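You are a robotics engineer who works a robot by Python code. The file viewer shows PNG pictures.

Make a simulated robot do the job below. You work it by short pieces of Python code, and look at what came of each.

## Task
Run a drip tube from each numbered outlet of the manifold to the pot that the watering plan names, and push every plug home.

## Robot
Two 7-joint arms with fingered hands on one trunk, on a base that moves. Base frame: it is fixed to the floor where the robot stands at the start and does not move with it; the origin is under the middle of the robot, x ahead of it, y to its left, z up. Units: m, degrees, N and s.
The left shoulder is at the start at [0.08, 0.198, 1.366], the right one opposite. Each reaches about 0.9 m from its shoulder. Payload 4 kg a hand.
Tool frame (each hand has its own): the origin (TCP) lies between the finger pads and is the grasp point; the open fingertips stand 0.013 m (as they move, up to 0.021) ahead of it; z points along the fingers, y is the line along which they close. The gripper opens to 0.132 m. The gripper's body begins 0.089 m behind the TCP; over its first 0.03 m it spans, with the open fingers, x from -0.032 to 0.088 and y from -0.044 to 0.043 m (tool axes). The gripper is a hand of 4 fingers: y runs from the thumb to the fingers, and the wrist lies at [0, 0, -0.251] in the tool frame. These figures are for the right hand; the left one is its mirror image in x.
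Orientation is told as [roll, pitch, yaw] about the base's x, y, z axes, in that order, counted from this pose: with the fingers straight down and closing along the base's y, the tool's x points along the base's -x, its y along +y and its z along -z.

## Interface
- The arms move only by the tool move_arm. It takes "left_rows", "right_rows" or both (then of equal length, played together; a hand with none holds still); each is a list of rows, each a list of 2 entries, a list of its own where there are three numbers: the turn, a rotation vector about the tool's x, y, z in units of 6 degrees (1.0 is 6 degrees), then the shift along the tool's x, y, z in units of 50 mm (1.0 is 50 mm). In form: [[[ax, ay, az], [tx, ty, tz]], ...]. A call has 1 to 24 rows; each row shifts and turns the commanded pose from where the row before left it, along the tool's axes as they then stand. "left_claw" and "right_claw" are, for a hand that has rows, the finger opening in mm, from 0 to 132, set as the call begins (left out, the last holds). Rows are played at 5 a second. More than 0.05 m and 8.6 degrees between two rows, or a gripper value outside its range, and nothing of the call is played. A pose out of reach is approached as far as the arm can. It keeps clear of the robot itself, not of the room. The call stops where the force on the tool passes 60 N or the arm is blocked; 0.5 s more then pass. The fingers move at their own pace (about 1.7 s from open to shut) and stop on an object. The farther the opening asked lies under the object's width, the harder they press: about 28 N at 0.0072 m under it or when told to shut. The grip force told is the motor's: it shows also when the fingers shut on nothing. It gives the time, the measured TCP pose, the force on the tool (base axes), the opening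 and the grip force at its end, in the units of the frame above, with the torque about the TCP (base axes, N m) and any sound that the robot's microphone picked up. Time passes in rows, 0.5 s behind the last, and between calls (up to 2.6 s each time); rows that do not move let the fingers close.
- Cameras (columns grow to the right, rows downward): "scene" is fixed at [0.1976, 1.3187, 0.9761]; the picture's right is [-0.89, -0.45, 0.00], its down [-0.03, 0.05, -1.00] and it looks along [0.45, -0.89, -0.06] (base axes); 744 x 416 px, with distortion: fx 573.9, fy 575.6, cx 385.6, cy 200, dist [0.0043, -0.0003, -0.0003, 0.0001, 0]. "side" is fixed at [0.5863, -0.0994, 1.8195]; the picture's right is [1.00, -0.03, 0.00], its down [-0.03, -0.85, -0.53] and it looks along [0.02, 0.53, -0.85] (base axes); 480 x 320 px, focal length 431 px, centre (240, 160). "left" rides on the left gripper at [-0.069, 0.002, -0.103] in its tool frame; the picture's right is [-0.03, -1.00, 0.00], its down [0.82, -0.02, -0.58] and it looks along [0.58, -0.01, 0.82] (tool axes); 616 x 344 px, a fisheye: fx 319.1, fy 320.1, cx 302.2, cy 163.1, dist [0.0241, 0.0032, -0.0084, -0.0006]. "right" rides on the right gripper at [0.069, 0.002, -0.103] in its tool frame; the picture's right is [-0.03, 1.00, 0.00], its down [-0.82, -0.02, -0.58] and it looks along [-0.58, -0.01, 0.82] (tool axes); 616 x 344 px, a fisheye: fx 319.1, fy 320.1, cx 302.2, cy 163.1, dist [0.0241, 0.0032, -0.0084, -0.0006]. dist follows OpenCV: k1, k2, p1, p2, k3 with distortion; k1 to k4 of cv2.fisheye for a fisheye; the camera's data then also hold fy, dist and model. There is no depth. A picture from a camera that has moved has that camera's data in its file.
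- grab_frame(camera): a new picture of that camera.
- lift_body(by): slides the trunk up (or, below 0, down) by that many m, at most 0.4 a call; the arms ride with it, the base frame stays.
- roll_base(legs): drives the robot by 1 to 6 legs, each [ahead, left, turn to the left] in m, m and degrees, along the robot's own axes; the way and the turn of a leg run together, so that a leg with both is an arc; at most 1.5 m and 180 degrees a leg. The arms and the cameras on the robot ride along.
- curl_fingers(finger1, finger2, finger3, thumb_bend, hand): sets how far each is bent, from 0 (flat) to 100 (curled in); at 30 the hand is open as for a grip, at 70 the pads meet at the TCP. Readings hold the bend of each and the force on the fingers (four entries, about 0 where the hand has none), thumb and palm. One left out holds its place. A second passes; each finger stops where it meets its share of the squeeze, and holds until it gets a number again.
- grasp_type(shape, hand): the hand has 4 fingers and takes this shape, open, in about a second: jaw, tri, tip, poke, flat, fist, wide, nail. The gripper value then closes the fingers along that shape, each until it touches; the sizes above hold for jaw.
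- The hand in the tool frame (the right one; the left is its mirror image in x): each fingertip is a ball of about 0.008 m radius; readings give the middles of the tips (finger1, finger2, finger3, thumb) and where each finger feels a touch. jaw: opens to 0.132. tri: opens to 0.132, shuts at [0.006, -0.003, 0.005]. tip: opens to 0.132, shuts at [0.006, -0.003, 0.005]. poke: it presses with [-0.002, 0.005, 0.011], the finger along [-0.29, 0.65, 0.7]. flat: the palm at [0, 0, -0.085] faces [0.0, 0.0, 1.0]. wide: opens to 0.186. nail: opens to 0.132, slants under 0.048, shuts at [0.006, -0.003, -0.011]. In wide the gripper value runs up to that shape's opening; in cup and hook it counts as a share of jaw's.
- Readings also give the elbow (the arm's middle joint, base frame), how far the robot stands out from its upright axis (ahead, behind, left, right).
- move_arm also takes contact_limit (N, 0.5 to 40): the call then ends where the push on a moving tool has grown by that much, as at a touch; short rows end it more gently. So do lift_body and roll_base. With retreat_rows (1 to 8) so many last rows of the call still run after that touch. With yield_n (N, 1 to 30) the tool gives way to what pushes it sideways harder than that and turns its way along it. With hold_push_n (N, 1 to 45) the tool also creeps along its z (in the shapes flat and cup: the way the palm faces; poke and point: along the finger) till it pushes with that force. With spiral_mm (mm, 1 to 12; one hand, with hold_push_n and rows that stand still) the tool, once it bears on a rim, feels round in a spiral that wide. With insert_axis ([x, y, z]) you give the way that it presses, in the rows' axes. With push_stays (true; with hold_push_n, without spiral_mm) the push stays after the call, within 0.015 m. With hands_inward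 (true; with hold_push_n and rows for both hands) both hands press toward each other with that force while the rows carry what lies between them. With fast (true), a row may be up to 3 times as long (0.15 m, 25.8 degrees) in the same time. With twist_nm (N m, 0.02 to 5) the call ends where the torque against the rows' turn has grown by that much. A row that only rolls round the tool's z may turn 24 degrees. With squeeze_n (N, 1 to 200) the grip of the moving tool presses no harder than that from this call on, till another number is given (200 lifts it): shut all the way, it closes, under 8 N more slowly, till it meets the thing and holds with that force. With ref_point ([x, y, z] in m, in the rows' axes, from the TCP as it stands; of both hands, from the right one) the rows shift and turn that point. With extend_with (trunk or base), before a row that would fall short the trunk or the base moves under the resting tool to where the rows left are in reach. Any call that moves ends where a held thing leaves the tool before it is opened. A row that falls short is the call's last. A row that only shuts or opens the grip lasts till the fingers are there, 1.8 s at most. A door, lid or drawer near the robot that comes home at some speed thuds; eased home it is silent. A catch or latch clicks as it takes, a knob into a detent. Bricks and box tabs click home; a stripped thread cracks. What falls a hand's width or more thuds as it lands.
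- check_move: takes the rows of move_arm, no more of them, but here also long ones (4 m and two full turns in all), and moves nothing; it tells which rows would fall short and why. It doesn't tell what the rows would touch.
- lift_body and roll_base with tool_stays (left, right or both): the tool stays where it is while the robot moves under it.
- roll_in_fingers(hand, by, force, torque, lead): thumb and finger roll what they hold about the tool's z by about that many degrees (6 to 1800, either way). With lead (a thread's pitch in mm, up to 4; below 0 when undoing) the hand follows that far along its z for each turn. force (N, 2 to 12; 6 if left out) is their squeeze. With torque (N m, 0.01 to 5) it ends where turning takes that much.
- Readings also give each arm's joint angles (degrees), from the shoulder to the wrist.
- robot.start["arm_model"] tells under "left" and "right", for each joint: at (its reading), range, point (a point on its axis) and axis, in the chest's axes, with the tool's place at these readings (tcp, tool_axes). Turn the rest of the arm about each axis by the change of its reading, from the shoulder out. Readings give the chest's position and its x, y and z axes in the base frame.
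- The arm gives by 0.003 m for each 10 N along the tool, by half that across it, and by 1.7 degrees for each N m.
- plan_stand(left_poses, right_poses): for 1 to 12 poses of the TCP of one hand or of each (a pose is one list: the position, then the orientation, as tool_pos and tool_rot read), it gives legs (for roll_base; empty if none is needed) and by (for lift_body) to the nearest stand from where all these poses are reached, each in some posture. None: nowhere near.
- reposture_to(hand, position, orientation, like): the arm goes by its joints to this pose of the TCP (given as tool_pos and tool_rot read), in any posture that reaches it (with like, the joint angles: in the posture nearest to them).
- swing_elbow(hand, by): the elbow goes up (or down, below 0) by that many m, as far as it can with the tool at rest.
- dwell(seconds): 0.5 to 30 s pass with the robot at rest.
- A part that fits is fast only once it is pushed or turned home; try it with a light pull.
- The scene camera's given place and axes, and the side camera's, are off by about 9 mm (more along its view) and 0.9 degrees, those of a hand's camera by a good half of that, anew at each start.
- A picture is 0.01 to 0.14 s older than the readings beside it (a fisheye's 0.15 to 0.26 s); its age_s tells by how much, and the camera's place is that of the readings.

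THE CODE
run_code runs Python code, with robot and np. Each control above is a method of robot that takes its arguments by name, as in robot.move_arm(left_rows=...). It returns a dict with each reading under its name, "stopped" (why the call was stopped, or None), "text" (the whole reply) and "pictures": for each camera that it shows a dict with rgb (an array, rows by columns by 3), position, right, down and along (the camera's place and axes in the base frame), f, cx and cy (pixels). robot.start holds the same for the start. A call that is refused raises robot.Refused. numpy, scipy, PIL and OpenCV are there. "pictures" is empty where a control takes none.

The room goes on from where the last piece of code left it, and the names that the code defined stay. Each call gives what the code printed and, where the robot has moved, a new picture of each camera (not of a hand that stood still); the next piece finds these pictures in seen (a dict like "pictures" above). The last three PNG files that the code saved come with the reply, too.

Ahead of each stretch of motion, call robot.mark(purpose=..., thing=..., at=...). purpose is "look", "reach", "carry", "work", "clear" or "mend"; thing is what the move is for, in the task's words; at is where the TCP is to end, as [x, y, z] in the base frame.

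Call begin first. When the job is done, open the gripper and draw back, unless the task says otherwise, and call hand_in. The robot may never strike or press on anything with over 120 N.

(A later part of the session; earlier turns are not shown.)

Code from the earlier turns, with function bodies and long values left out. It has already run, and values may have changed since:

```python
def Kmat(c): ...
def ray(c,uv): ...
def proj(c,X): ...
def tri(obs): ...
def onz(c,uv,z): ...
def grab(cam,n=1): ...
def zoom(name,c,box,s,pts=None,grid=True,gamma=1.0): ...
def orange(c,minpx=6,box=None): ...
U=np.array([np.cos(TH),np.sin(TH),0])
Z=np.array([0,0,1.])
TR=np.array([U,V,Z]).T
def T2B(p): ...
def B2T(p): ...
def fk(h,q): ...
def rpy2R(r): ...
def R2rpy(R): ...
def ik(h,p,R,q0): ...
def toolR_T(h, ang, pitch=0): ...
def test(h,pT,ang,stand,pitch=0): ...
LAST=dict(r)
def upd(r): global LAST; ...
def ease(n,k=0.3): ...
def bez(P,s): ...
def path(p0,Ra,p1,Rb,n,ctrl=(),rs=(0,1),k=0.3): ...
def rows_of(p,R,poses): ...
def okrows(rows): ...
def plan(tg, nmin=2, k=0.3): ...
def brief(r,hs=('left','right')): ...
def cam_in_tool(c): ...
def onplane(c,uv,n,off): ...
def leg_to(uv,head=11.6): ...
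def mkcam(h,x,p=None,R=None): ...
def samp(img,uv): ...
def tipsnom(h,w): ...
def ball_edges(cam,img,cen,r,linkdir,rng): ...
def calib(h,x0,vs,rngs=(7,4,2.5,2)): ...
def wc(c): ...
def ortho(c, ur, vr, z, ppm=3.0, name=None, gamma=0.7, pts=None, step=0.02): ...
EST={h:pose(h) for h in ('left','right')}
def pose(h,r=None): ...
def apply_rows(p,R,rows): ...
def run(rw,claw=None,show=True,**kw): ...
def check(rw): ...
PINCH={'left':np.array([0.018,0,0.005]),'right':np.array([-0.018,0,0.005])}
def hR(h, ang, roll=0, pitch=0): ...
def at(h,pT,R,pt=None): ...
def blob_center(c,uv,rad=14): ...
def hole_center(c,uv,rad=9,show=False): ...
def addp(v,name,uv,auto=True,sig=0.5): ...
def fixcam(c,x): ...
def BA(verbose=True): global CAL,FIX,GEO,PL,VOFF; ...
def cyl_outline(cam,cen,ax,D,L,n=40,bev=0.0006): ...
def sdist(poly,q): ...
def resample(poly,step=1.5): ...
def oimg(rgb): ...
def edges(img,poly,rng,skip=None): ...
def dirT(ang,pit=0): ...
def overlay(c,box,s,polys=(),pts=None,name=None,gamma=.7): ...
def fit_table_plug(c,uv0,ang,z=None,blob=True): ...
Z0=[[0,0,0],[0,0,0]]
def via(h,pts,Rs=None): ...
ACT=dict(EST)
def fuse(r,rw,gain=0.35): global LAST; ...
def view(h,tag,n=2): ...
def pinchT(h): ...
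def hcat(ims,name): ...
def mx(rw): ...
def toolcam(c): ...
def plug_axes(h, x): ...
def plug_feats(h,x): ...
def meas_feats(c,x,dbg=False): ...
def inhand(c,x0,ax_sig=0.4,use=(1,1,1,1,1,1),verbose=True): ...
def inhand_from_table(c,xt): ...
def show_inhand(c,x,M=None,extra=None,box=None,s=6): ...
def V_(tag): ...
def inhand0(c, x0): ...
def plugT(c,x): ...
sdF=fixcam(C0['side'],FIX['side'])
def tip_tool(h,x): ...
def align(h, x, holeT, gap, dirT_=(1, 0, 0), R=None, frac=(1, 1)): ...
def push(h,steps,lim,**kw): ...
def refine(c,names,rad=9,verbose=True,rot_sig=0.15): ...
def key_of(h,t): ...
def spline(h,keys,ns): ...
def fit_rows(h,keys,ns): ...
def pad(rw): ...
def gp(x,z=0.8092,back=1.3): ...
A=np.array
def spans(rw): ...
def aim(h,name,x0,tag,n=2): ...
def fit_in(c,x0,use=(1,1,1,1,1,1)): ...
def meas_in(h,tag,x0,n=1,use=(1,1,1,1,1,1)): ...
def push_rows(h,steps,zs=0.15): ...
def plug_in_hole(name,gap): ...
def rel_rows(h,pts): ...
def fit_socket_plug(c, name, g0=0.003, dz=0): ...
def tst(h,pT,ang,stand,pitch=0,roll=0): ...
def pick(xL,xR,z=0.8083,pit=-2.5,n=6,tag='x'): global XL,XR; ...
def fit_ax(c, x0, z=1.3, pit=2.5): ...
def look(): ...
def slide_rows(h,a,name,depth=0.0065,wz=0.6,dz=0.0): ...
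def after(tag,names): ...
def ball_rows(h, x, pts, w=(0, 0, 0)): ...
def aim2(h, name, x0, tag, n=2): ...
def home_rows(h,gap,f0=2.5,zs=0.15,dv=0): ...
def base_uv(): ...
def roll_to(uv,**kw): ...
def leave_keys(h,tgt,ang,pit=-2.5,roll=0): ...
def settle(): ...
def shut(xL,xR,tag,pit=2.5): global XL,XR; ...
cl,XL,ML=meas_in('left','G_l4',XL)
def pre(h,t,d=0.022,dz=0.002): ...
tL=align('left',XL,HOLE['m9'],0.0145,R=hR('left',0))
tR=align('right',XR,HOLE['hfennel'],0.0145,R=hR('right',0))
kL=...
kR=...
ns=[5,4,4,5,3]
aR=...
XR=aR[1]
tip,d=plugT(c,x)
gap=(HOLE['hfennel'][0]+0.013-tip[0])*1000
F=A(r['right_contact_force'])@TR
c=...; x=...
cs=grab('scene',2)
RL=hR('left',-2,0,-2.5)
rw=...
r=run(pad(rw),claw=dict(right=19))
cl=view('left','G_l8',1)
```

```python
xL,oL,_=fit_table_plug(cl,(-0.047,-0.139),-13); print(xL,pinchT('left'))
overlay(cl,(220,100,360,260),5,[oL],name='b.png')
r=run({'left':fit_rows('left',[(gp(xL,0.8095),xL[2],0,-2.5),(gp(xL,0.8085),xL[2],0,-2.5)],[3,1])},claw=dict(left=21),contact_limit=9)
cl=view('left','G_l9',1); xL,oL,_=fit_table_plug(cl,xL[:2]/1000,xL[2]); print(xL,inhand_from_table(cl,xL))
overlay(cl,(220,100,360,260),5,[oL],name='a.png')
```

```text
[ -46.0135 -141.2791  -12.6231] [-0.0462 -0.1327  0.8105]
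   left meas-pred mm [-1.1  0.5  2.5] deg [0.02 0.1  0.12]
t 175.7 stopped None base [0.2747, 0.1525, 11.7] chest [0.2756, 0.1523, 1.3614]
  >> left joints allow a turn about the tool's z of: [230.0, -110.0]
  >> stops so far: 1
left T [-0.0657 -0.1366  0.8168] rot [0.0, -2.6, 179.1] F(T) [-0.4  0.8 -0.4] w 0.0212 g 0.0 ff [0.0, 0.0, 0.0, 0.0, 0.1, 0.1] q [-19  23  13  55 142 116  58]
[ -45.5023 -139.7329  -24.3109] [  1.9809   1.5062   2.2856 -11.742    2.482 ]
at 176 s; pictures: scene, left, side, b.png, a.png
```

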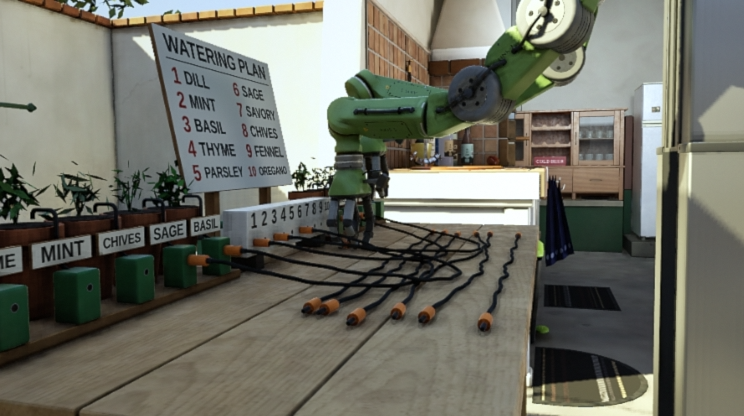

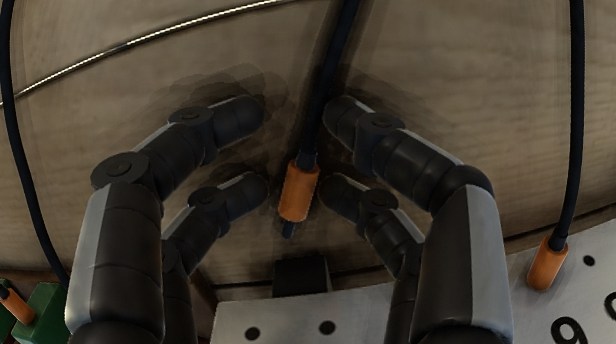

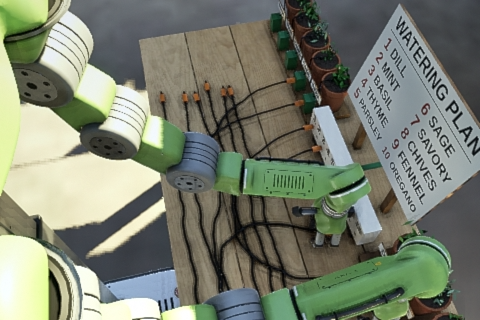

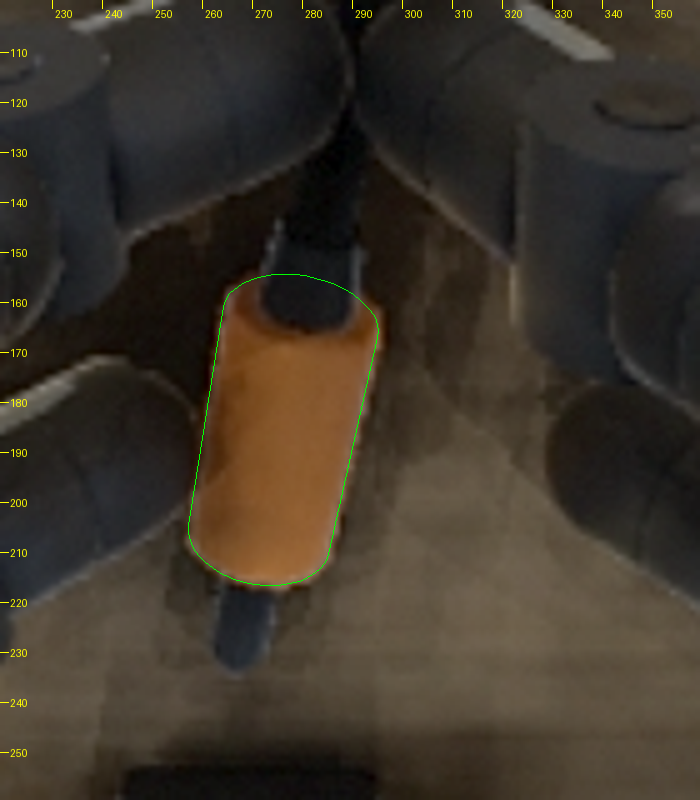

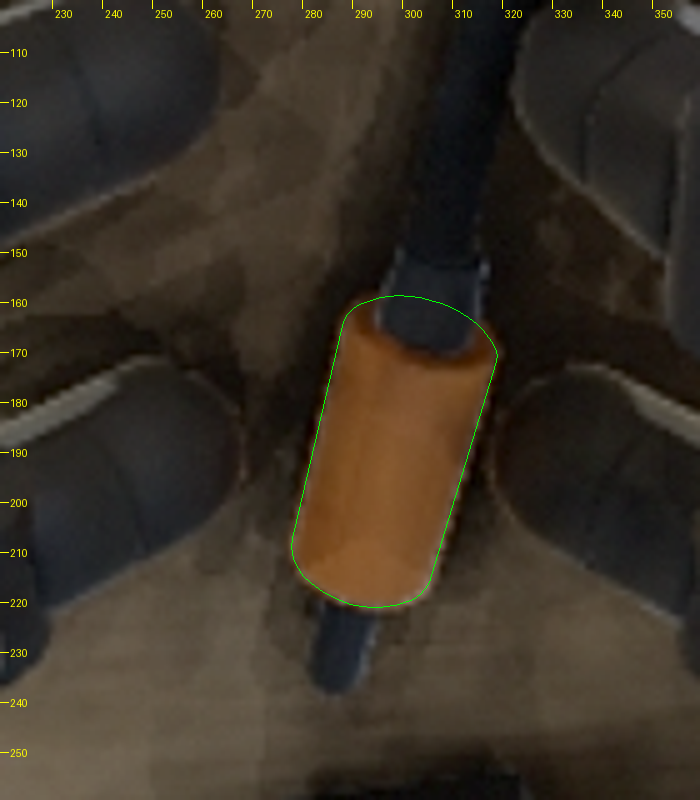

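```python
r=run({'left':fit_rows('left',[(gp(xL,0.8068,1.0),-21,0,-2.5)],[2])},contact_limit=9)
print(pinchT('left'))
def shut(xL,xR,tag,pit=2.5,sq=6):
    global XL,XR
    hs=[h for h,x in (('left',xL),('right',xR)) if x is not None]
    r=run({h:[Z0]*4 for h in hs},claw={h:0 for h in hs},squeeze_n=sq)
    ims=[]
    for h,x in (('left',xL),('right',xR)):
        if x is None: continue
        c=view(h,tag+'_'+h[0]+'g',1); X=inhand_from_table(c,x); X[1]=np.clip(X[1],-1,1); X[2]=1.4; X[3]=np.clip(X[3],-3,3)
        X,M=fit_in(c,X); X=fit_ax(c,X,1.4,pit); ims.append(show_inhand(c,X,M)); print(h,r[h+'_fingertips'],r[h+'_touch'])
        if h=='left': XL=X
        else: XR=X
    hcat(ims,'c.png'); return r
r=shut(xL,None,'G2')
if min(r['left_finger forces'][1:3])>3.5:
    robot.mark(purpose='carry',thing='plug for outlet 9',at=T2B([-0.055,-0.133,0.858]).tolist())
    tL=align('left',XL,HOLE['m9']+[0,-0.0015,0],0.0145,R=hR('left',0))
    r=run({'left':fit_rows('left',[(A([-0.05,-0.138,0.832]),-12,0,-2.5),pre('left',tL,0.012,0),tL],[3,3,3])})
    aL=aim('left','m9',XL,'G_l10'); show_inhand(aL[0],aL[1],aL[2],[aL[3]]).save('a.png')
```

```text
left meas-pred mm [ 0.4 -0.2  1.9] deg [-0.13 -0.06  0.2 ]
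t 176.7 stopped None base [0.2747, 0.1525, 11.7] chest [0.2749, 0.1521, 1.3614]
  >> left joints allow a turn about the tool's z of: [230.0, -120.0]
  >> stops so far: 1
left T [-0.0626 -0.1331  0.8145] rot [0.1, -2.4, 170.8] F(T) [-0.  -1.1  3.1] w 0.0211 g 0.1 ff [0.0, 1.9, 1.9, 0.0, 0.0, 0.0] q [-19  24  14  54 142 115  50]
[-0.046  -0.1394  0.8088]
   left meas-pred mm [0.8 1.5 2.7] deg [-0.11 -0.28 -0.  ]
t 178.3 stopped None base [0.2747, 0.1525, 11.7] chest [0.2752, 0.1525, 1.3614]
  >> left joints allow a turn about the tool's z of: [230.0, -120.0]
  >> stops so far: 1
left T [-0.0622 -0.1315  0.8153] rot [0.0, -2.2, 170.6] F(T) [0.4 0.6 4.2] w 0.0 g 6.2 ff [0.5, 5.6, 5.6, 0.0, 2.2, 0.0] q [-19  24  14  54 142 115  50]
left inhand [ 0.92 -1.25  3.04  0.37  6.93] res [-0.13  0.37 -0.17 -0.06  0.21 -0.13]
left on table [-0.45 -1.2   1.43  0.39  5.87]
left [[-0.0177, 0.0101, 0.0074], [0.0182, 0.013, 0.005], [0.0184, -0.0114, 0.0047], [-0.0181, -0.0067, 0.0069]] [[-0.0139, 0.0093, 0.0164], [0.018, 0.0088, 0.0062], [0.0183, -0.0062, 0.0064], [-0.0138, -0.0095, 0.0161]]
   left meas-pred mm [ 1.3  1.2 -0.6] deg [-0.08  0.24 -0.1 ]
t 180.8 stopped None base [0.2747, 0.1525, 11.7] chest [0.2757, 0.1525, 1.3614]
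  >> left joints allow a turn about the tool's z of: [240.0, -110.0]
  >> stops so far: 1
left T [-0.0513 -0.1322  0.8574] rot [0.1, -6.1, -168.9] F(T) [ 0.7  0.3 -0.4] w 0.0 g 6.2 ff [0.0, 5.7, 5.5, 0.0, 0.0, 0.0] q [-18  28  15  52 137 126  63]
left inhand [-0.34 -1.13  1.47  0.42  5.68] res [-0.2   0.87 -0.2  -0.02  0.07 -0.04]
left m9 hole seen [   4.7 -135.2  849.5] model [   4.7 -133.2  849.8] area 101 ball [  -9.3 -134.2  849.4] dir [-0.  -0.3]
at 181 s; pictures: scene, left, side, c.png, a.png
```

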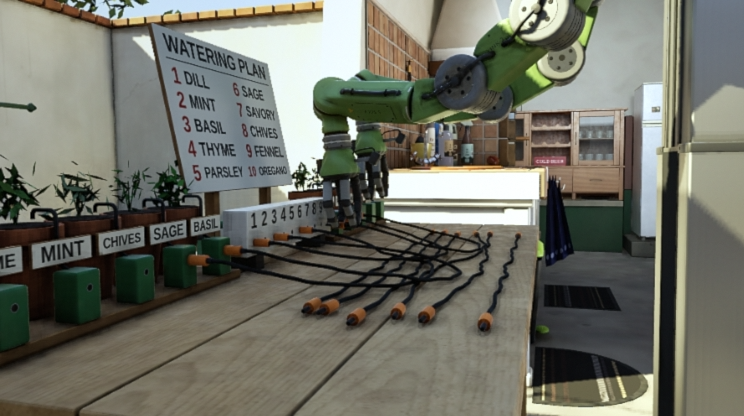

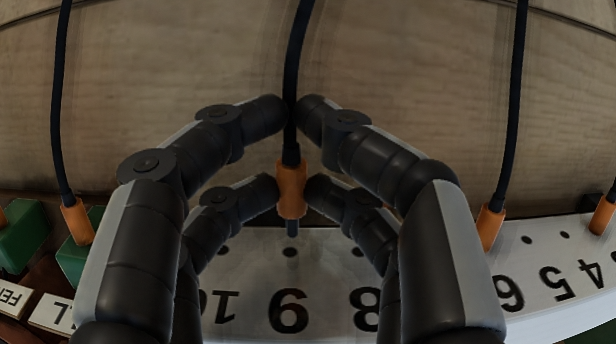

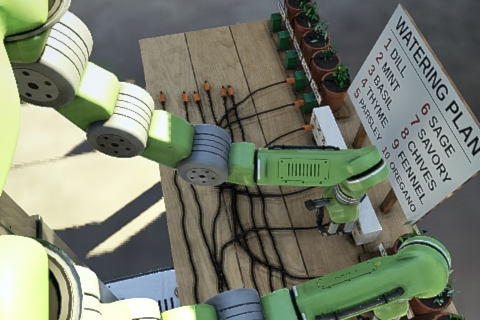

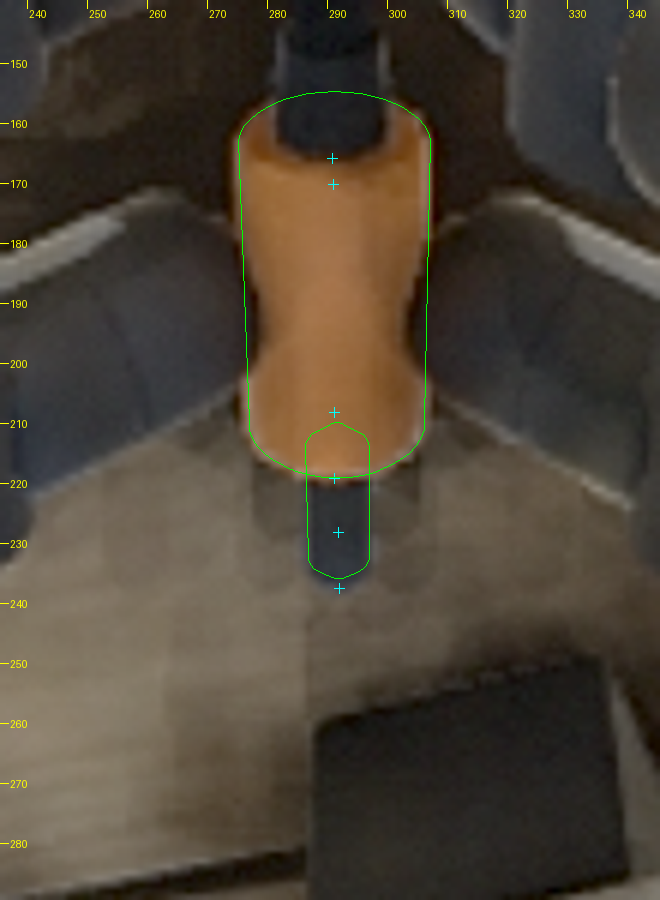

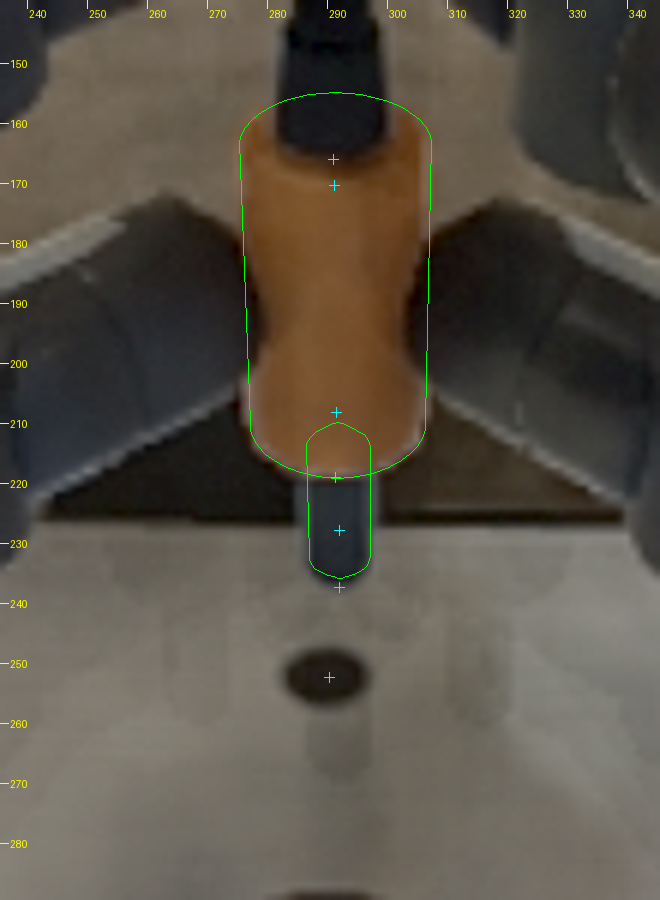

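```python
def insert(h,a,name,tag,dz=0.0004,zmax=3.5):
    global XL,XR
    X=a[1]
    r=run({h:slide_rows(h,a,name,depth=0.007,dz=dz)},contact_limit=7)
    c,x,M=meas_in(h,tag+'i',X,1,(1,1,0,1,1,0)); tip,d=plugT(c,x)
    gap=(HOLE[name][0]+0.013-tip[0])*1000; F=A(r[h+'_contact_force'])@TR; print('ball',tip,'gap',round(gap,1))
    if not r['stopped'] and gap<9.5 and x[2]<zmax:
        r=run({h:home_rows(h,gap,f0=-F[0])},contact_limit=27,retreat_rows=2,squeeze_n=20)
        c,x,M=meas_in(h,tag+'j',X,1,(1,1,0,1,1,0)); print('ball',plugT(c,x)[0])
    if h=='left': XL=x
    else: XR=x
    return 'snap' in r['text']
robot.mark(purpose='work',thing='plug into outlet 9',at=T2B([-0.026,-0.133,0.858]).tolist())
print(insert('left',aL,'m9','G_l11',0.0006))
```

```text
left du,dv,dz [21.  -1.   0.8] turn [-0.  -0.2  0. ]
   left meas-pred mm [ 0.1 -0.   0.1] deg [ 0.25  0.07 -0.  ]
t 183.0 stopped None base [0.2746, 0.1525, 11.7] chest [0.2754, 0.1524, 1.3614]
  >> left joints allow a turn about the tool's z of: [240.0, -100.0]
  >> stops so far: 1
left T [-0.0311 -0.134   0.8586] rot [-0.2, -5.8, -168.8] F(T) [-3.3  1.  -0.5] w 0.0 g 6.1 ff [0.1, 5.6, 6.3, 0.0, 0.0, 0.1] q [-17  34  12  47 140 122  65]
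left inhand [-0.34 -2.43  2.65 -5.26  5.09] res [-0.01  0.   -0.   -0.01  0.01 -0.  ]
ball [ 0.0116 -0.1391  0.8489] gap 6.1
   left meas-pred mm [-0.7  1.5  0. ] deg [ 0.14 -0.33  0.01]
t 184.9 stopped None base [0.2749, 0.1525, 11.7] chest [0.2757, 0.1523, 1.3614]
  >> left joints allow a turn about the tool's z of: [240.0, -100.0]
  >> heard: snap
  >> stops so far: 1
left T [-0.0268 -0.1324  0.859 ] rot [-0.1, -5.4, -168.8] F(T) [-4.6 -0.3  0.1] w 0.0 g 19.8 ff [0.0, 18.6, 20.5, 0.0, 0.1, 0.0] q [-17  35  11  46 140 120  66]
left inhand [-0.34 -0.8   2.65  0.18  4.47] res [-0.01  0.01  0.   -0.    0.   -0.  ]
ball [ 0.0161 -0.1334  0.8493]
True
at 185 s; pictures: scene, left, side
```

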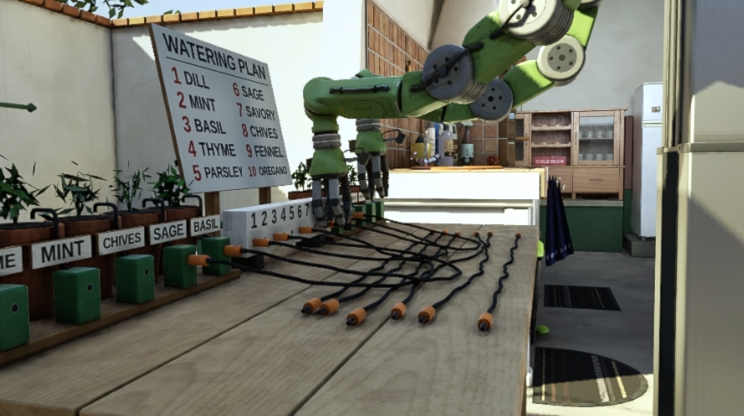

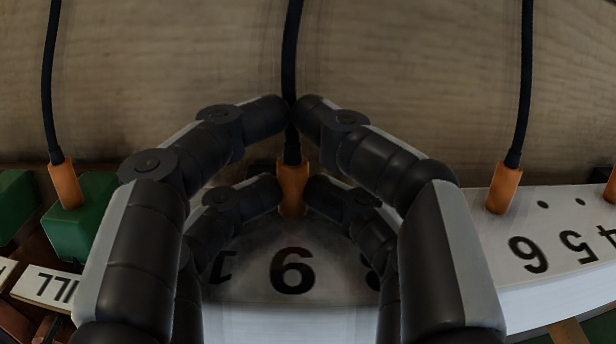

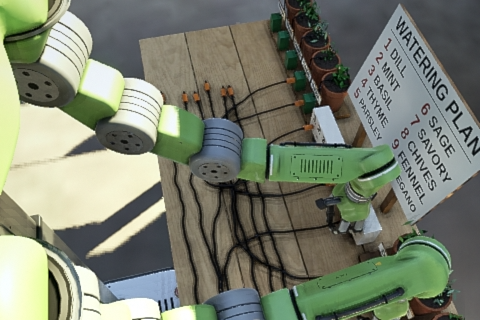

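```python
P=A([-0.66,0.03]); D=np.r_[P-base_uv(),0]
robot.mark(purpose='clear',thing='plug at outlet 9',at=T2B([-0.12,0.16,0.885]).tolist())
kL=leave_keys('left',A([-0.155,0.362,0.880])-D,0,5)
kR=[(A([-0.160,-0.3915,0.880])-D,0,0,5)]
rw=pad({'left':fit_rows('left',kL,[2,3,4,5]),'right':fit_rows('right',kR,[12])}); print(mx(rw),D)
if check(rw):
    r=run(rw,claw=dict(left=24,right=24),squeeze_n=6)
    robot.mark(purpose='reach',thing='drip tube plugs (tube for outlet 8 and CHIVES)',at=T2B([-0.177,0.362,0.817]).tolist())
    roll_to(P)
    cl=view('left','F_l0'); cr=view('right','F_r0')
    xL,oL,_=fit_table_plug(cl,(-0.184,0.362),90); xR,oR,_=fit_table_plug(cr,(-0.185,-0.3915),-90); print(xL,xR)
    eL,o2L,_=fit_table_plug(cl,(-0.206,0.364),84); eR,o2R,_=fit_table_plug(cr,(-0.215,-0.390),-90); print(eL,eR)
    hcat([overlay(cl,(150,0,460,240),2.5,[oL,o2L]),overlay(cr,(150,0,460,240),2.5,[oR,o2R])],'a.png')
    cd=grab('side',4); s=dict(sdF); s['rgb']=cd['rgb']; ortho(s,(-0.46,0.06),(-0.5,0.68),0.81,1.25,'b.png',step=0.05)
```

```text
{'left': (np.float64(2.3), 40, 15), 'right': (np.float64(1.3), 30, 15)} [-0.0525  0.2014  0.    ]
every row is in reach
   left meas-pred mm [-2.4  0.6  1.4] deg [-0.1  -0.2  -0.11]
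   right meas-pred mm [-1.8  1.1  3.1] deg [-0.   0.3  0.3]
t 189.4 stopped None base [0.2747, 0.1525, 11.7] chest [0.2745, 0.1518, 1.3613]
  >> left joints allow a turn about the tool's z of: [200.0, -150.0]
  >> right joints allow a turn about the tool's z of: [160.0, -190.0]
  >> stops so far: 1
left T [-0.1232  0.1613  0.8848] rot [0.1, 5.2, -168.5] F(T) [ 0.6 -0.4 -0.1] w 0.0254 g 0.1 ff [0.0, 0.0, 0.0, 0.1, 0.0, 0.1] q [ 19  -3  34  78 134 132  23]
right T [-0.1276 -0.5917  0.8865] rot [0.0, -4.7, 11.9] F(T) [ 0.1  0.5 -0.3] w 0.0241 g 0.0 ff [0.0, 0.0, 0.1, 0.0, 0.0, 0.1] q [ 30   3  35  69 136 129  14]
t 191.3 stopped None base [0.1856, 0.341, 11.1] chest [0.1875, 0.3346, 1.3613]
  >> stops so far: 1
left T [-0.1696  0.3574  0.884 ] rot [0.0, 5.1, -168.8] F(T) [-0.3  0.2  0.4] w 0.0254 g 0.1 ff [0.0, 0.0, 0.0, 0.0, 0.0, 0.1] q [ 19  -3  34  78 134 132  23]
right T [-0.1778 -0.3969  0.8844] rot [0.1, -4.7, 11.7] F(T) [-0.1 -0.2 -0.5] w 0.0241 g 0.1 ff [0.0, 0.0, 0.0, 0.0, 0.0, 0.1] q [ 30   3  35  69 136 129  14]
base [-0.6572  0.025 ] [-0.1516  0.3572  0.8814] [-0.1596 -0.3969  0.8812]
[-183.0741  358.0932   89.9474] [-185.3447 -397.2495  -89.4628]
[-205.0951  359.9317   83.7174] [-215.8189 -395.367   -89.9099]
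at 191 s; pictures: scene, right, left, side, a.png, b.png
```

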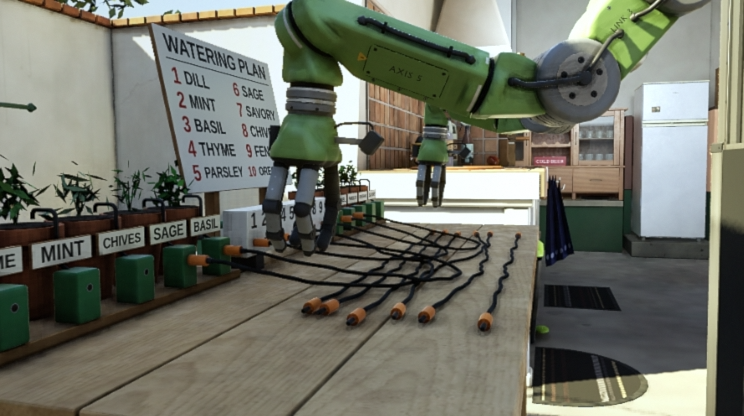

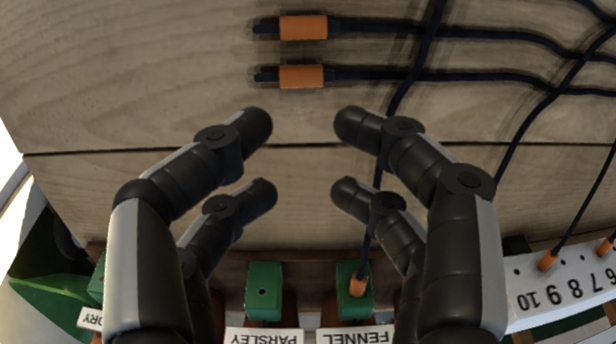

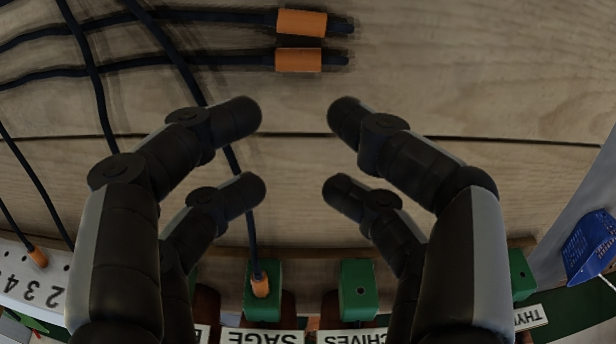

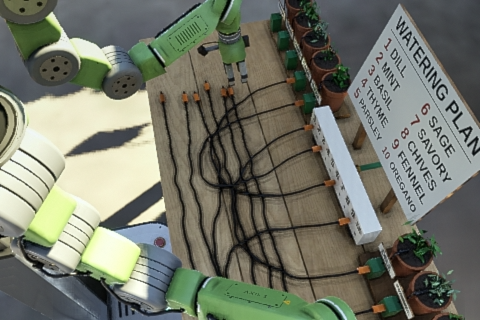

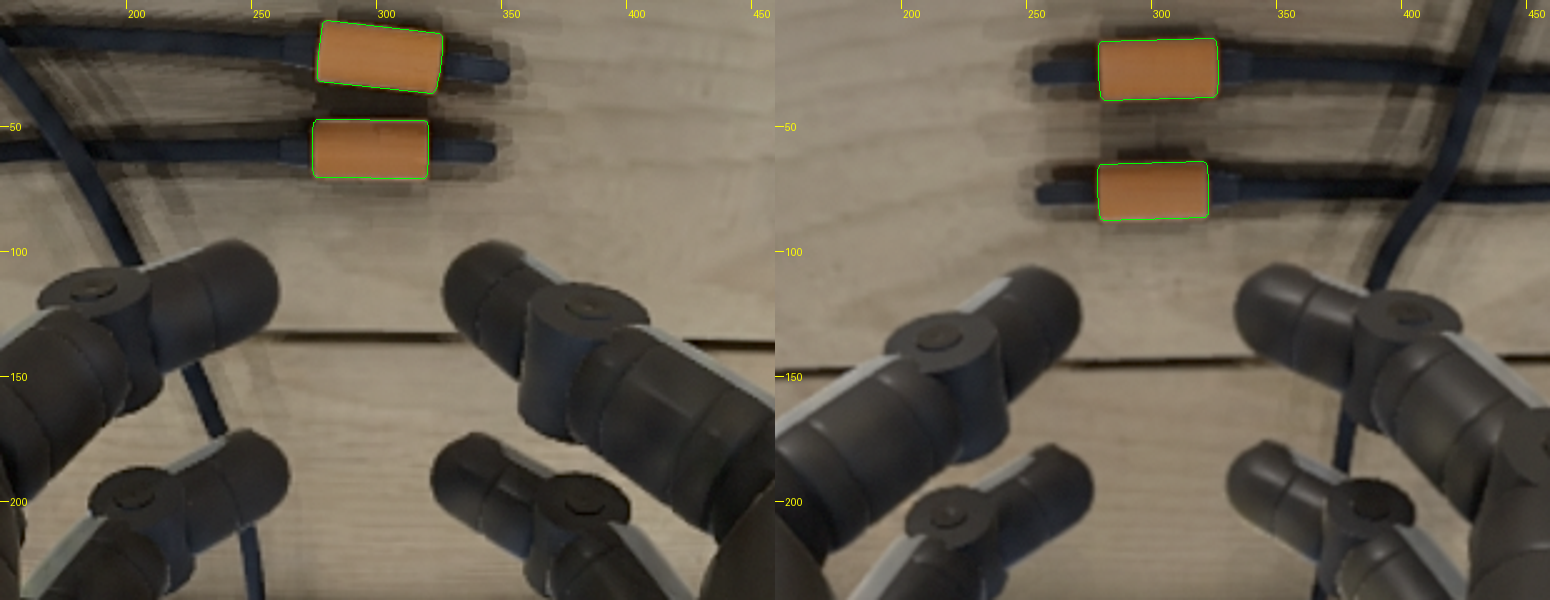

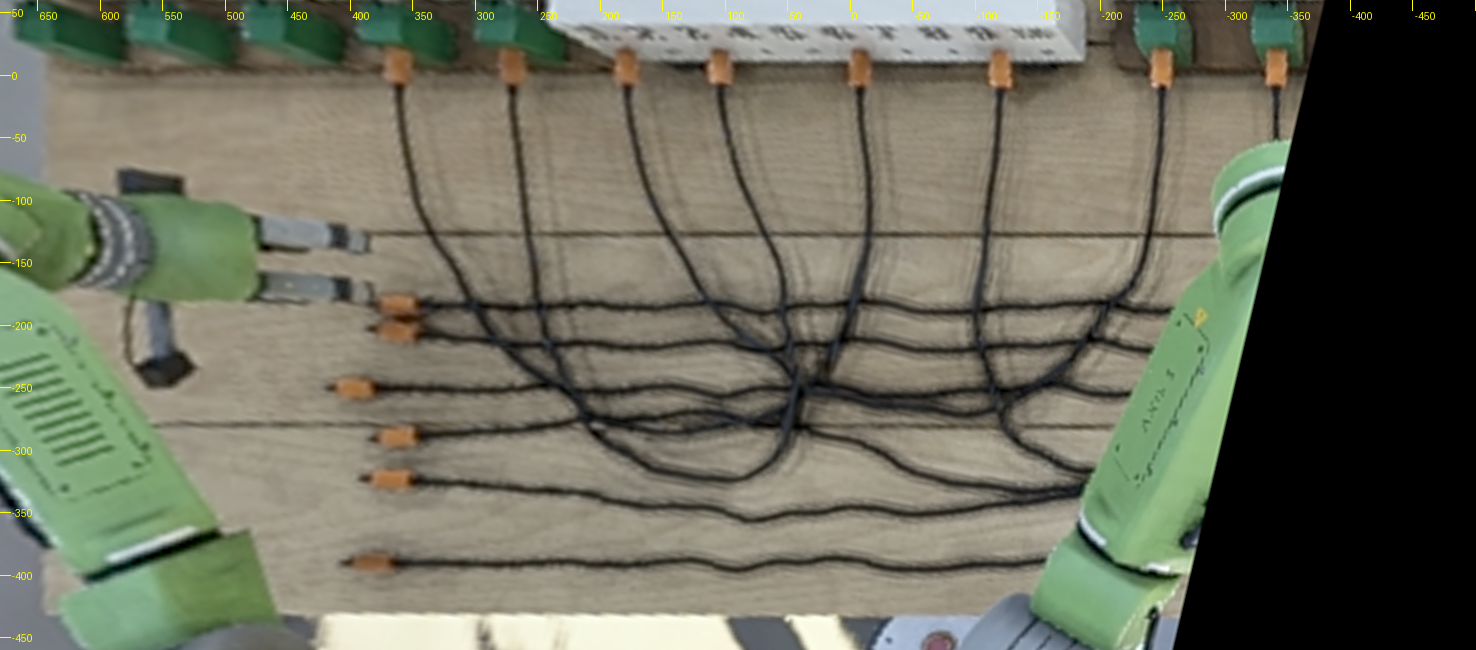

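```python
NEAR={h:PINCH[h]*[-1,1,1] for h in PINCH}
def nk(h,uv,z,ang,pit): return at(h,A([uv[0],uv[1],z]),hR(h,ang,0,pit),NEAR[h])
gL=(xL[:2]+eL[:2])/2000; gR=(xR[:2]+eR[:2])/2000; print(gL,gR)
aLh=(xL[2]+eL[2])/2-90; aRh=(xR[2]+eR[2])/2+90
rw={'left':fit_rows('left',[nk('left',gL,0.830,aLh,13),nk('left',gL,0.8108,aLh,13)],[4,3]),
    'right':fit_rows('right',[nk('right',gR,0.830,aRh,13),nk('right',gR,0.8108,aRh,13)],[4,3])}
if check(rw):
    r=run(rw,contact_limit=6)
    for h in rw: print(h,'near',B2T(ACT[h][0]+ACT[h][1]@NEAR[h]),r[h+'_touch'])
```

```text
[-0.1941  0.359 ] [-0.2006 -0.3963]
every row is in reach
   left meas-pred mm [-1.9  3.3 -0.1] deg [-0.1  -0.09 -0.06]
   right meas-pred mm [-1.1  3.4  1.5] deg [ 0.    0.   -0.01]
t 194.5 stopped None base [0.1854, 0.3414, 11.1] chest [0.1859, 0.3404, 1.3623]
  >> left joints allow a turn about the tool's z of: [200.0, -140.0]
  >> right joints allow a turn about the tool's z of: [150.0, -190.0]
  >> stops so far: 1
left T [-0.1796  0.3614  0.8196] rot [0.1, 13.1, -171.6] F(T) [0.3 0.3 0.4] w 0.0254 g 0.1 ff [0.1, 0.0, 0.1, 0.0, 0.1, 0.0] q [ 22  -7  24  84 151 108  31]
right T [-0.1853 -0.3929  0.8212] rot [0.0, -13.0, 11.9] F(T) [ 0.2  0.2 -0.1] w 0.0241 g 0.0 ff [0.0, 0.0, 0.0, 0.0, 0.1, 0.0] q [ 34  -1  26  74 153 107  22]
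Traceback (most recent call last):
  File "code103", line 9, in <module>
    for h in rw: print(h,'near',B2T(ACT[h][0]+ACT[h][1]@NEAR[h]),r[h+'_touch'])
                                                                 ~^^^^^^^^^^^^
KeyError: 'left_touch'
at 194 s; pictures: scene, right, left, side
```

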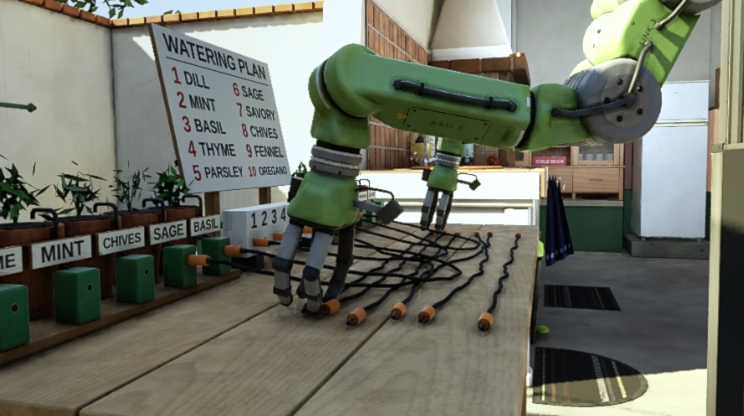

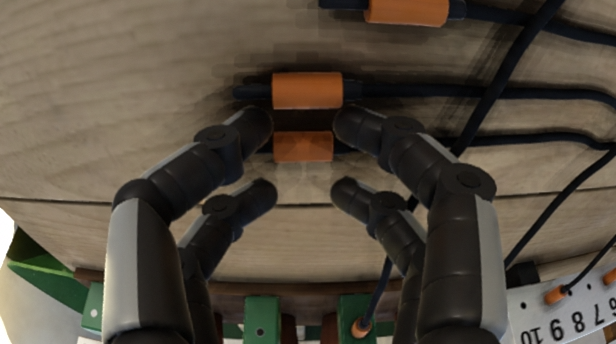

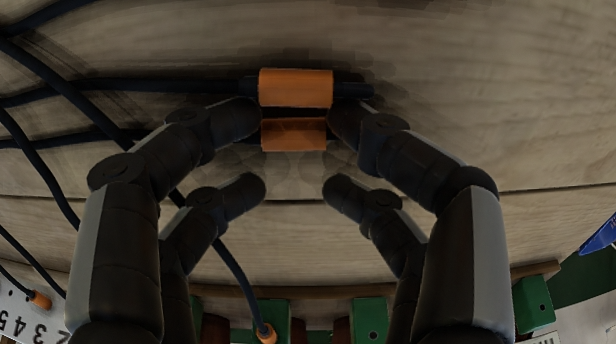

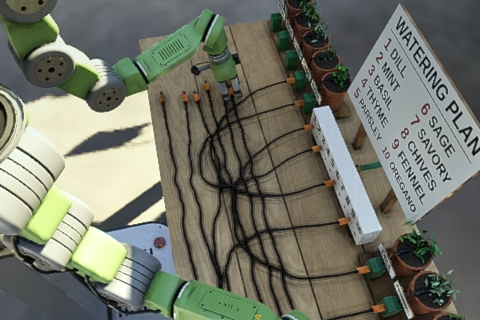

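```python
def refix(g=0.8):
    for h in ('left','right'):
        pm,Rm=pose(h,LAST); p,R=EST[h]; EST[h]=(p+g*(pm-p),R); ACT[h]=EST[h]
refix()
def nearT(h): return B2T(ACT[h][0]+ACT[h][1]@NEAR[h])
nL,nR=nearT('left'),nearT('right'); print(nL,nR)
robot.mark(purpose='work',thing='drip tube plugs, raked apart from their neighbours',at=T2B([-0.155,0.362,0.82]).tolist())
kL=[nk('left',nL[:2]+[0.024,0],0.8103,0,13),nk('left',nL[:2]+[0.022,0.002],0.836,4,11),(A([-0.148,0.378,0.853]),50,0,2),(A([-0.160,0.381,0.848]),90,0,-4.5)]
kR=[nk('right',nR[:2]+[0.022,0],0.8103,0,13),nk('right',nR[:2]+[0.020,-0.002],0.836,-4,11),(A([-0.156,-0.409,0.853]),-50,0,2),(A([-0.169,-0.412,0.848]),-90,0,-4.5)]
rw=pad({'left':fit_rows('left',kL,[5,3,6,6]),'right':fit_rows('right',kR,[5,3,6,6])}); print(mx(rw))
if check(rw):
    r=run(rw)
    cl=view('left','F_l1'); cr=view('right','F_r1')
    xL,oL,_=fit_table_plug(cl,(-0.160,0.362),90); xR,oR,_=fit_table_plug(cr,(-0.169,-0.393),-90); print(xL,xR)
    eL,o2L,_=fit_table_plug(cl,(-0.207,0.363),84); eR,o2R,_=fit_table_plug(cr,(-0.216,-0.392),-90); print(eL,eR)
    hcat([overlay(cl,(150,0,460,240),2.5,[oL,o2L]),overlay(cr,(150,0,460,240),2.5,[oR,o2R])],'a.png')
```

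```text
[-0.1957  0.3619  0.8107] [-0.2016 -0.3934  0.8121]
{'left': (np.float64(8.2), 12, 21), 'right': (np.float64(8.2), 12, 21)}
every row is in reach
   left meas-pred mm [ 1.3 -0.2  0. ] deg [-0.2  0.   0. ]
   right meas-pred mm [0.9 1.4 0.7] deg [-0.3  -0.3  -0.02]
t 199.1 stopped None base [0.1854, 0.3414, 11.1] chest [0.1853, 0.3406, 1.3613]
  >> left joints allow a turn about the tool's z of: [290.0, -60.0]
  >> right joints allow a turn about the tool's z of: [70.0, -280.0]
  >> stops so far: 1
left T [-0.1587  0.3632  0.8544] rot [0.0, -4.7, -78.4] F(T) [-0.2 -0.7 -0.1] w 0.0255 g 0.1 ff [0.1, 0.1, 0.0, 0.0, 0.1, 0.1] q [ 21  10  20  74 135 133 112]
right T [-0.1681 -0.393   0.8551] rot [0.3, 4.2, -78.4] F(T) [ 0.3 -0.4  0.2] w 0.024 g 0.1 ff [0.0, 0.1, 0.0, 0.0, 0.1, 0.1] q [ 31  15  20  65 138 129 103]
[-160.7794  359.9564   82.8887] [-171.4943 -393.135   -86.3043]
[-207.9214  353.0639   84.2635] [-215.6569 -380.3708  -89.4098]
at 199 s; pictures: scene, right, left, side, a.png
```

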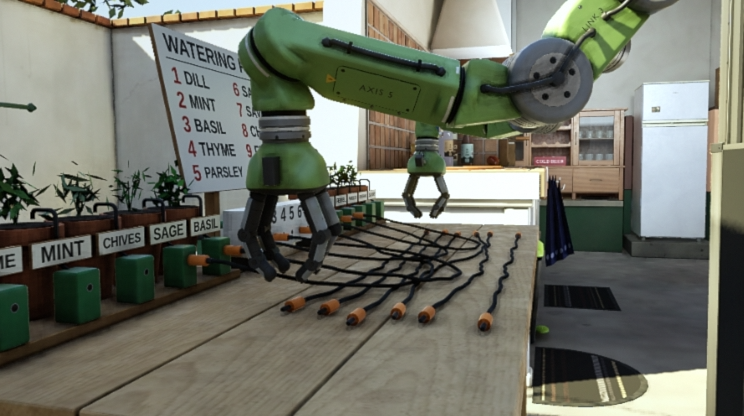

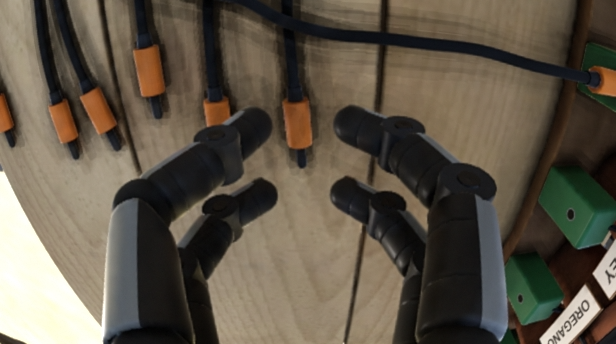

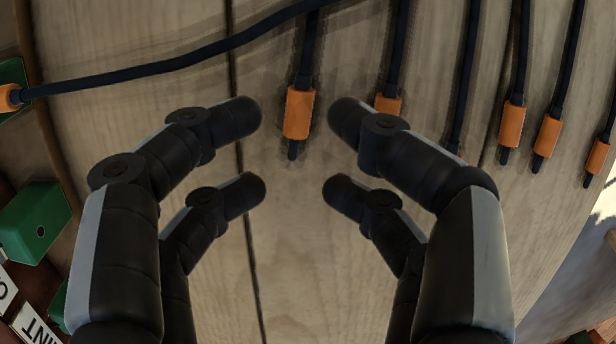

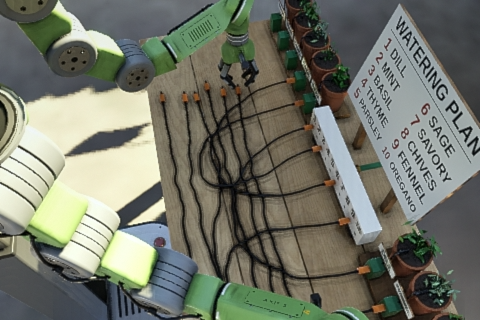

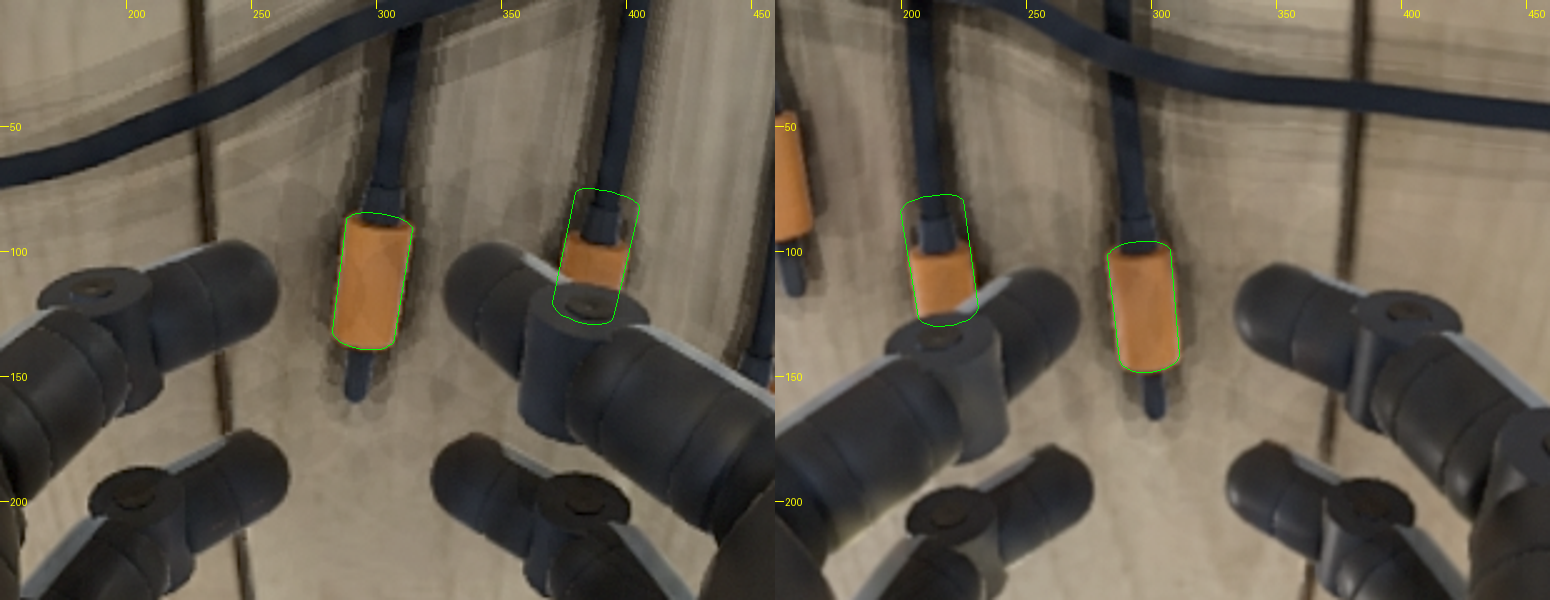

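```python
from scipy.optimize import minimize
def elastica(v1,v2,L=0.762,n=40):
    Lf=L-0.04; ds=Lf/n; u0=-0.028
    def pts(th): return np.c_[u0+np.r_[0,np.cumsum(-np.cos(th)*ds)],v1+np.r_[0,np.cumsum(-np.sin(th)*ds)]]
    th0=np.linspace(0,np.pi,n)
    o=minimize(lambda th:np.sum(np.diff(np.r_[0,th,np.pi])**2),th0,constraints=dict(type='eq',fun=lambda th:(pts(th)[-1]-[u0,v2])*10),method='SLSQP',options=dict(maxiter=300))
    return pts(o.x)
for nm,a,b in (('I',.331,-.025),('J',.155,-.258),('CHIVES',.419,-.097),('SAVORY',-.061,-.609),('THYME',.594,.047),('PARSLEY',.011,-.433),('OREGANO',-.169,-.521),('MINT',.507,.119)):
    E=elastica(a,b); f=lambda v:np.round(np.interp(-v,-E[4:-4,1],E[4:-4,0],left=0,right=0)*1000)
    print(nm,'bottom',round(E[:,0].min()*1000),'left',[f(v) for v in (.30,.32,.34,.36,.38,.40)],'right',[f(-v) for v in (.30,.32,.34,.36,.38,.40)])
```

```text
I bottom -296 left [np.float64(-198.0), np.float64(-142.0), np.float64(0.0), np.float64(0.0), np.float64(0.0), np.float64(0.0)] right [np.float64(0.0), np.float64(0.0), np.float64(0.0), np.float64(0.0), np.float64(0.0), np.float64(0.0)]
J bottom -278 left [np.float64(0.0), np.float64(0.0), np.float64(0.0), np.float64(0.0), np.float64(0.0), np.float64(0.0)] right [np.float64(0.0), np.float64(0.0), np.float64(0.0), np.float64(0.0), np.float64(0.0), np.float64(0.0)]
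CHIVES bottom -232 left [np.float64(-198.0), np.float64(-186.0), np.float64(-171.0), np.float64(-153.0), np.float64(-130.0), np.float64(-98.0)] right [np.float64(0.0), np.float64(0.0), np.float64(0.0), np.float64(0.0), np.float64(0.0), np.float64(0.0)]
SAVORY bottom -212 left [np.float64(0.0), np.float64(0.0), np.float64(0.0), np.float64(0.0), np.float64(0.0), np.float64(0.0)] right [np.float64(-211.0), np.float64(-212.0), np.float64(-212.0), np.float64(-211.0), np.float64(-210.0), np.float64(-207.0)]
THYME bottom -213 left [np.float64(-212.0), np.float64(-213.0), np.float64(-212.0), np.float64(-211.0), np.float64(-208.0), np.float64(-205.0)] right [np.float64(0.0), np.float64(0.0), np.float64(0.0), np.float64(0.0), np.float64(0.0), np.float64(0.0)]
PARSLEY bottom -266 left [np.float64(0.0), np.float64(0.0), np.float64(0.0), np.float64(0.0), np.float64(0.0), np.float64(0.0)] right [np.float64(-246.0), np.float64(-235.0), np.float64(-222.0), np.float64(-204.0), np.float64(-182.0), np.float64(-151.0)]
OREGANO bottom -298 left [np.float64(0.0), np.float64(0.0), np.float64(0.0), np.float64(0.0), np.float64(0.0), np.float64(0.0)] right [np.float64(-290.0), np.float64(-295.0), np.float64(-297.0), np.float64(-297.0), np.float64(-293.0), np.float64(-287.0)]
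MINT bottom -287 left [np.float64(-286.0), np.float64(-286.0), np.float64(-284.0), np.float64(-280.0), np.float64(-273.0), np.float64(-262.0)] right [np.float64(0.0), np.float64(0.0), np.float64(0.0), np.float64(0.0), np.float64(0.0), np.float64(0.0)]
at 199 s; pictures: none, as the robot has not moved
```

```python
PIT=-4.5
def slide_keys(x,z=0.8082,off=19):
    return [(gp(x,0.830,-off),x[2],0,PIT),(gp(x,0.8135,-off+4),x[2],0,PIT),(gp(x,0.8110,-2),x[2],0,PIT),(gp(x,z),x[2],0,PIT)]
robot.mark(purpose='reach',thing='drip tube plugs (tube for outlet 8 and CHIVES)',at=at('left',gp(xL),hR('left',xL[2]))['p'].tolist())
rw={'left':fit_rows('left',slide_keys(xL),[2,2,3,2]),'right':fit_rows('right',slide_keys(xR),[2,2,3,2])}
r=run(pad(rw),claw=dict(left=19,right=19),contact_limit=9)
def recheck(tag):
    global xL,xR
    cl=view('left',tag+'l',1); cr=view('right',tag+'r',1)
    xL,oL,_=fit_table_plug(cl,xL[:2]/1000,xL[2]); xR,oR,_=fit_table_plug(cr,xR[:2]/1000,xR[2]); print(xL,xR)
    print(np.round(inhand_from_table(cl,xL),1),np.round(inhand_from_table(cr,xR),1))
recheck('F2')
```

```text
left meas-pred mm [1.5 0.5 1.2] deg [ 0.06 -0.31 -0.07]
   right meas-pred mm [-0.   0.2  1.6] deg [-0.1  -0.01 -0.1 ]
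t 202.0 stopped None base [0.1854, 0.3414, 11.2] chest [0.1851, 0.3399, 1.3626]
  >> left joints allow a turn about the tool's z of: [290.0, -60.0]
  >> right joints allow a turn about the tool's z of: [60.0, -280.0]
  >> stops so far: 1
left T [-0.1616  0.3418  0.8158] rot [0.3, -4.4, -85.6] F(T) [0.7 0.8 3.6] w 0.0189 g 0.1 ff [0.0, 1.0, 1.7, 0.0, 0.0, 0.0] q [ 18   9  16  73 141 124 112]
right T [-0.1728 -0.3741  0.8162] rot [0.0, 4.4, -74.8] F(T) [ 0.  -0.4  3.4] w 0.0181 g 0.1 ff [0.0, 1.5, 1.1, 0.0, 0.1, 0.0] q [ 29  15  16  65 142 121 106]
[-158.5861  360.1782   82.2852] [-171.5546 -393.0725  -86.0341]
[ 1.3 -0.6  2.3 -0.5  4.4] [1.7 0.  2.7 0.4 4.4]
at 202 s; pictures: scene, right, left, side
```

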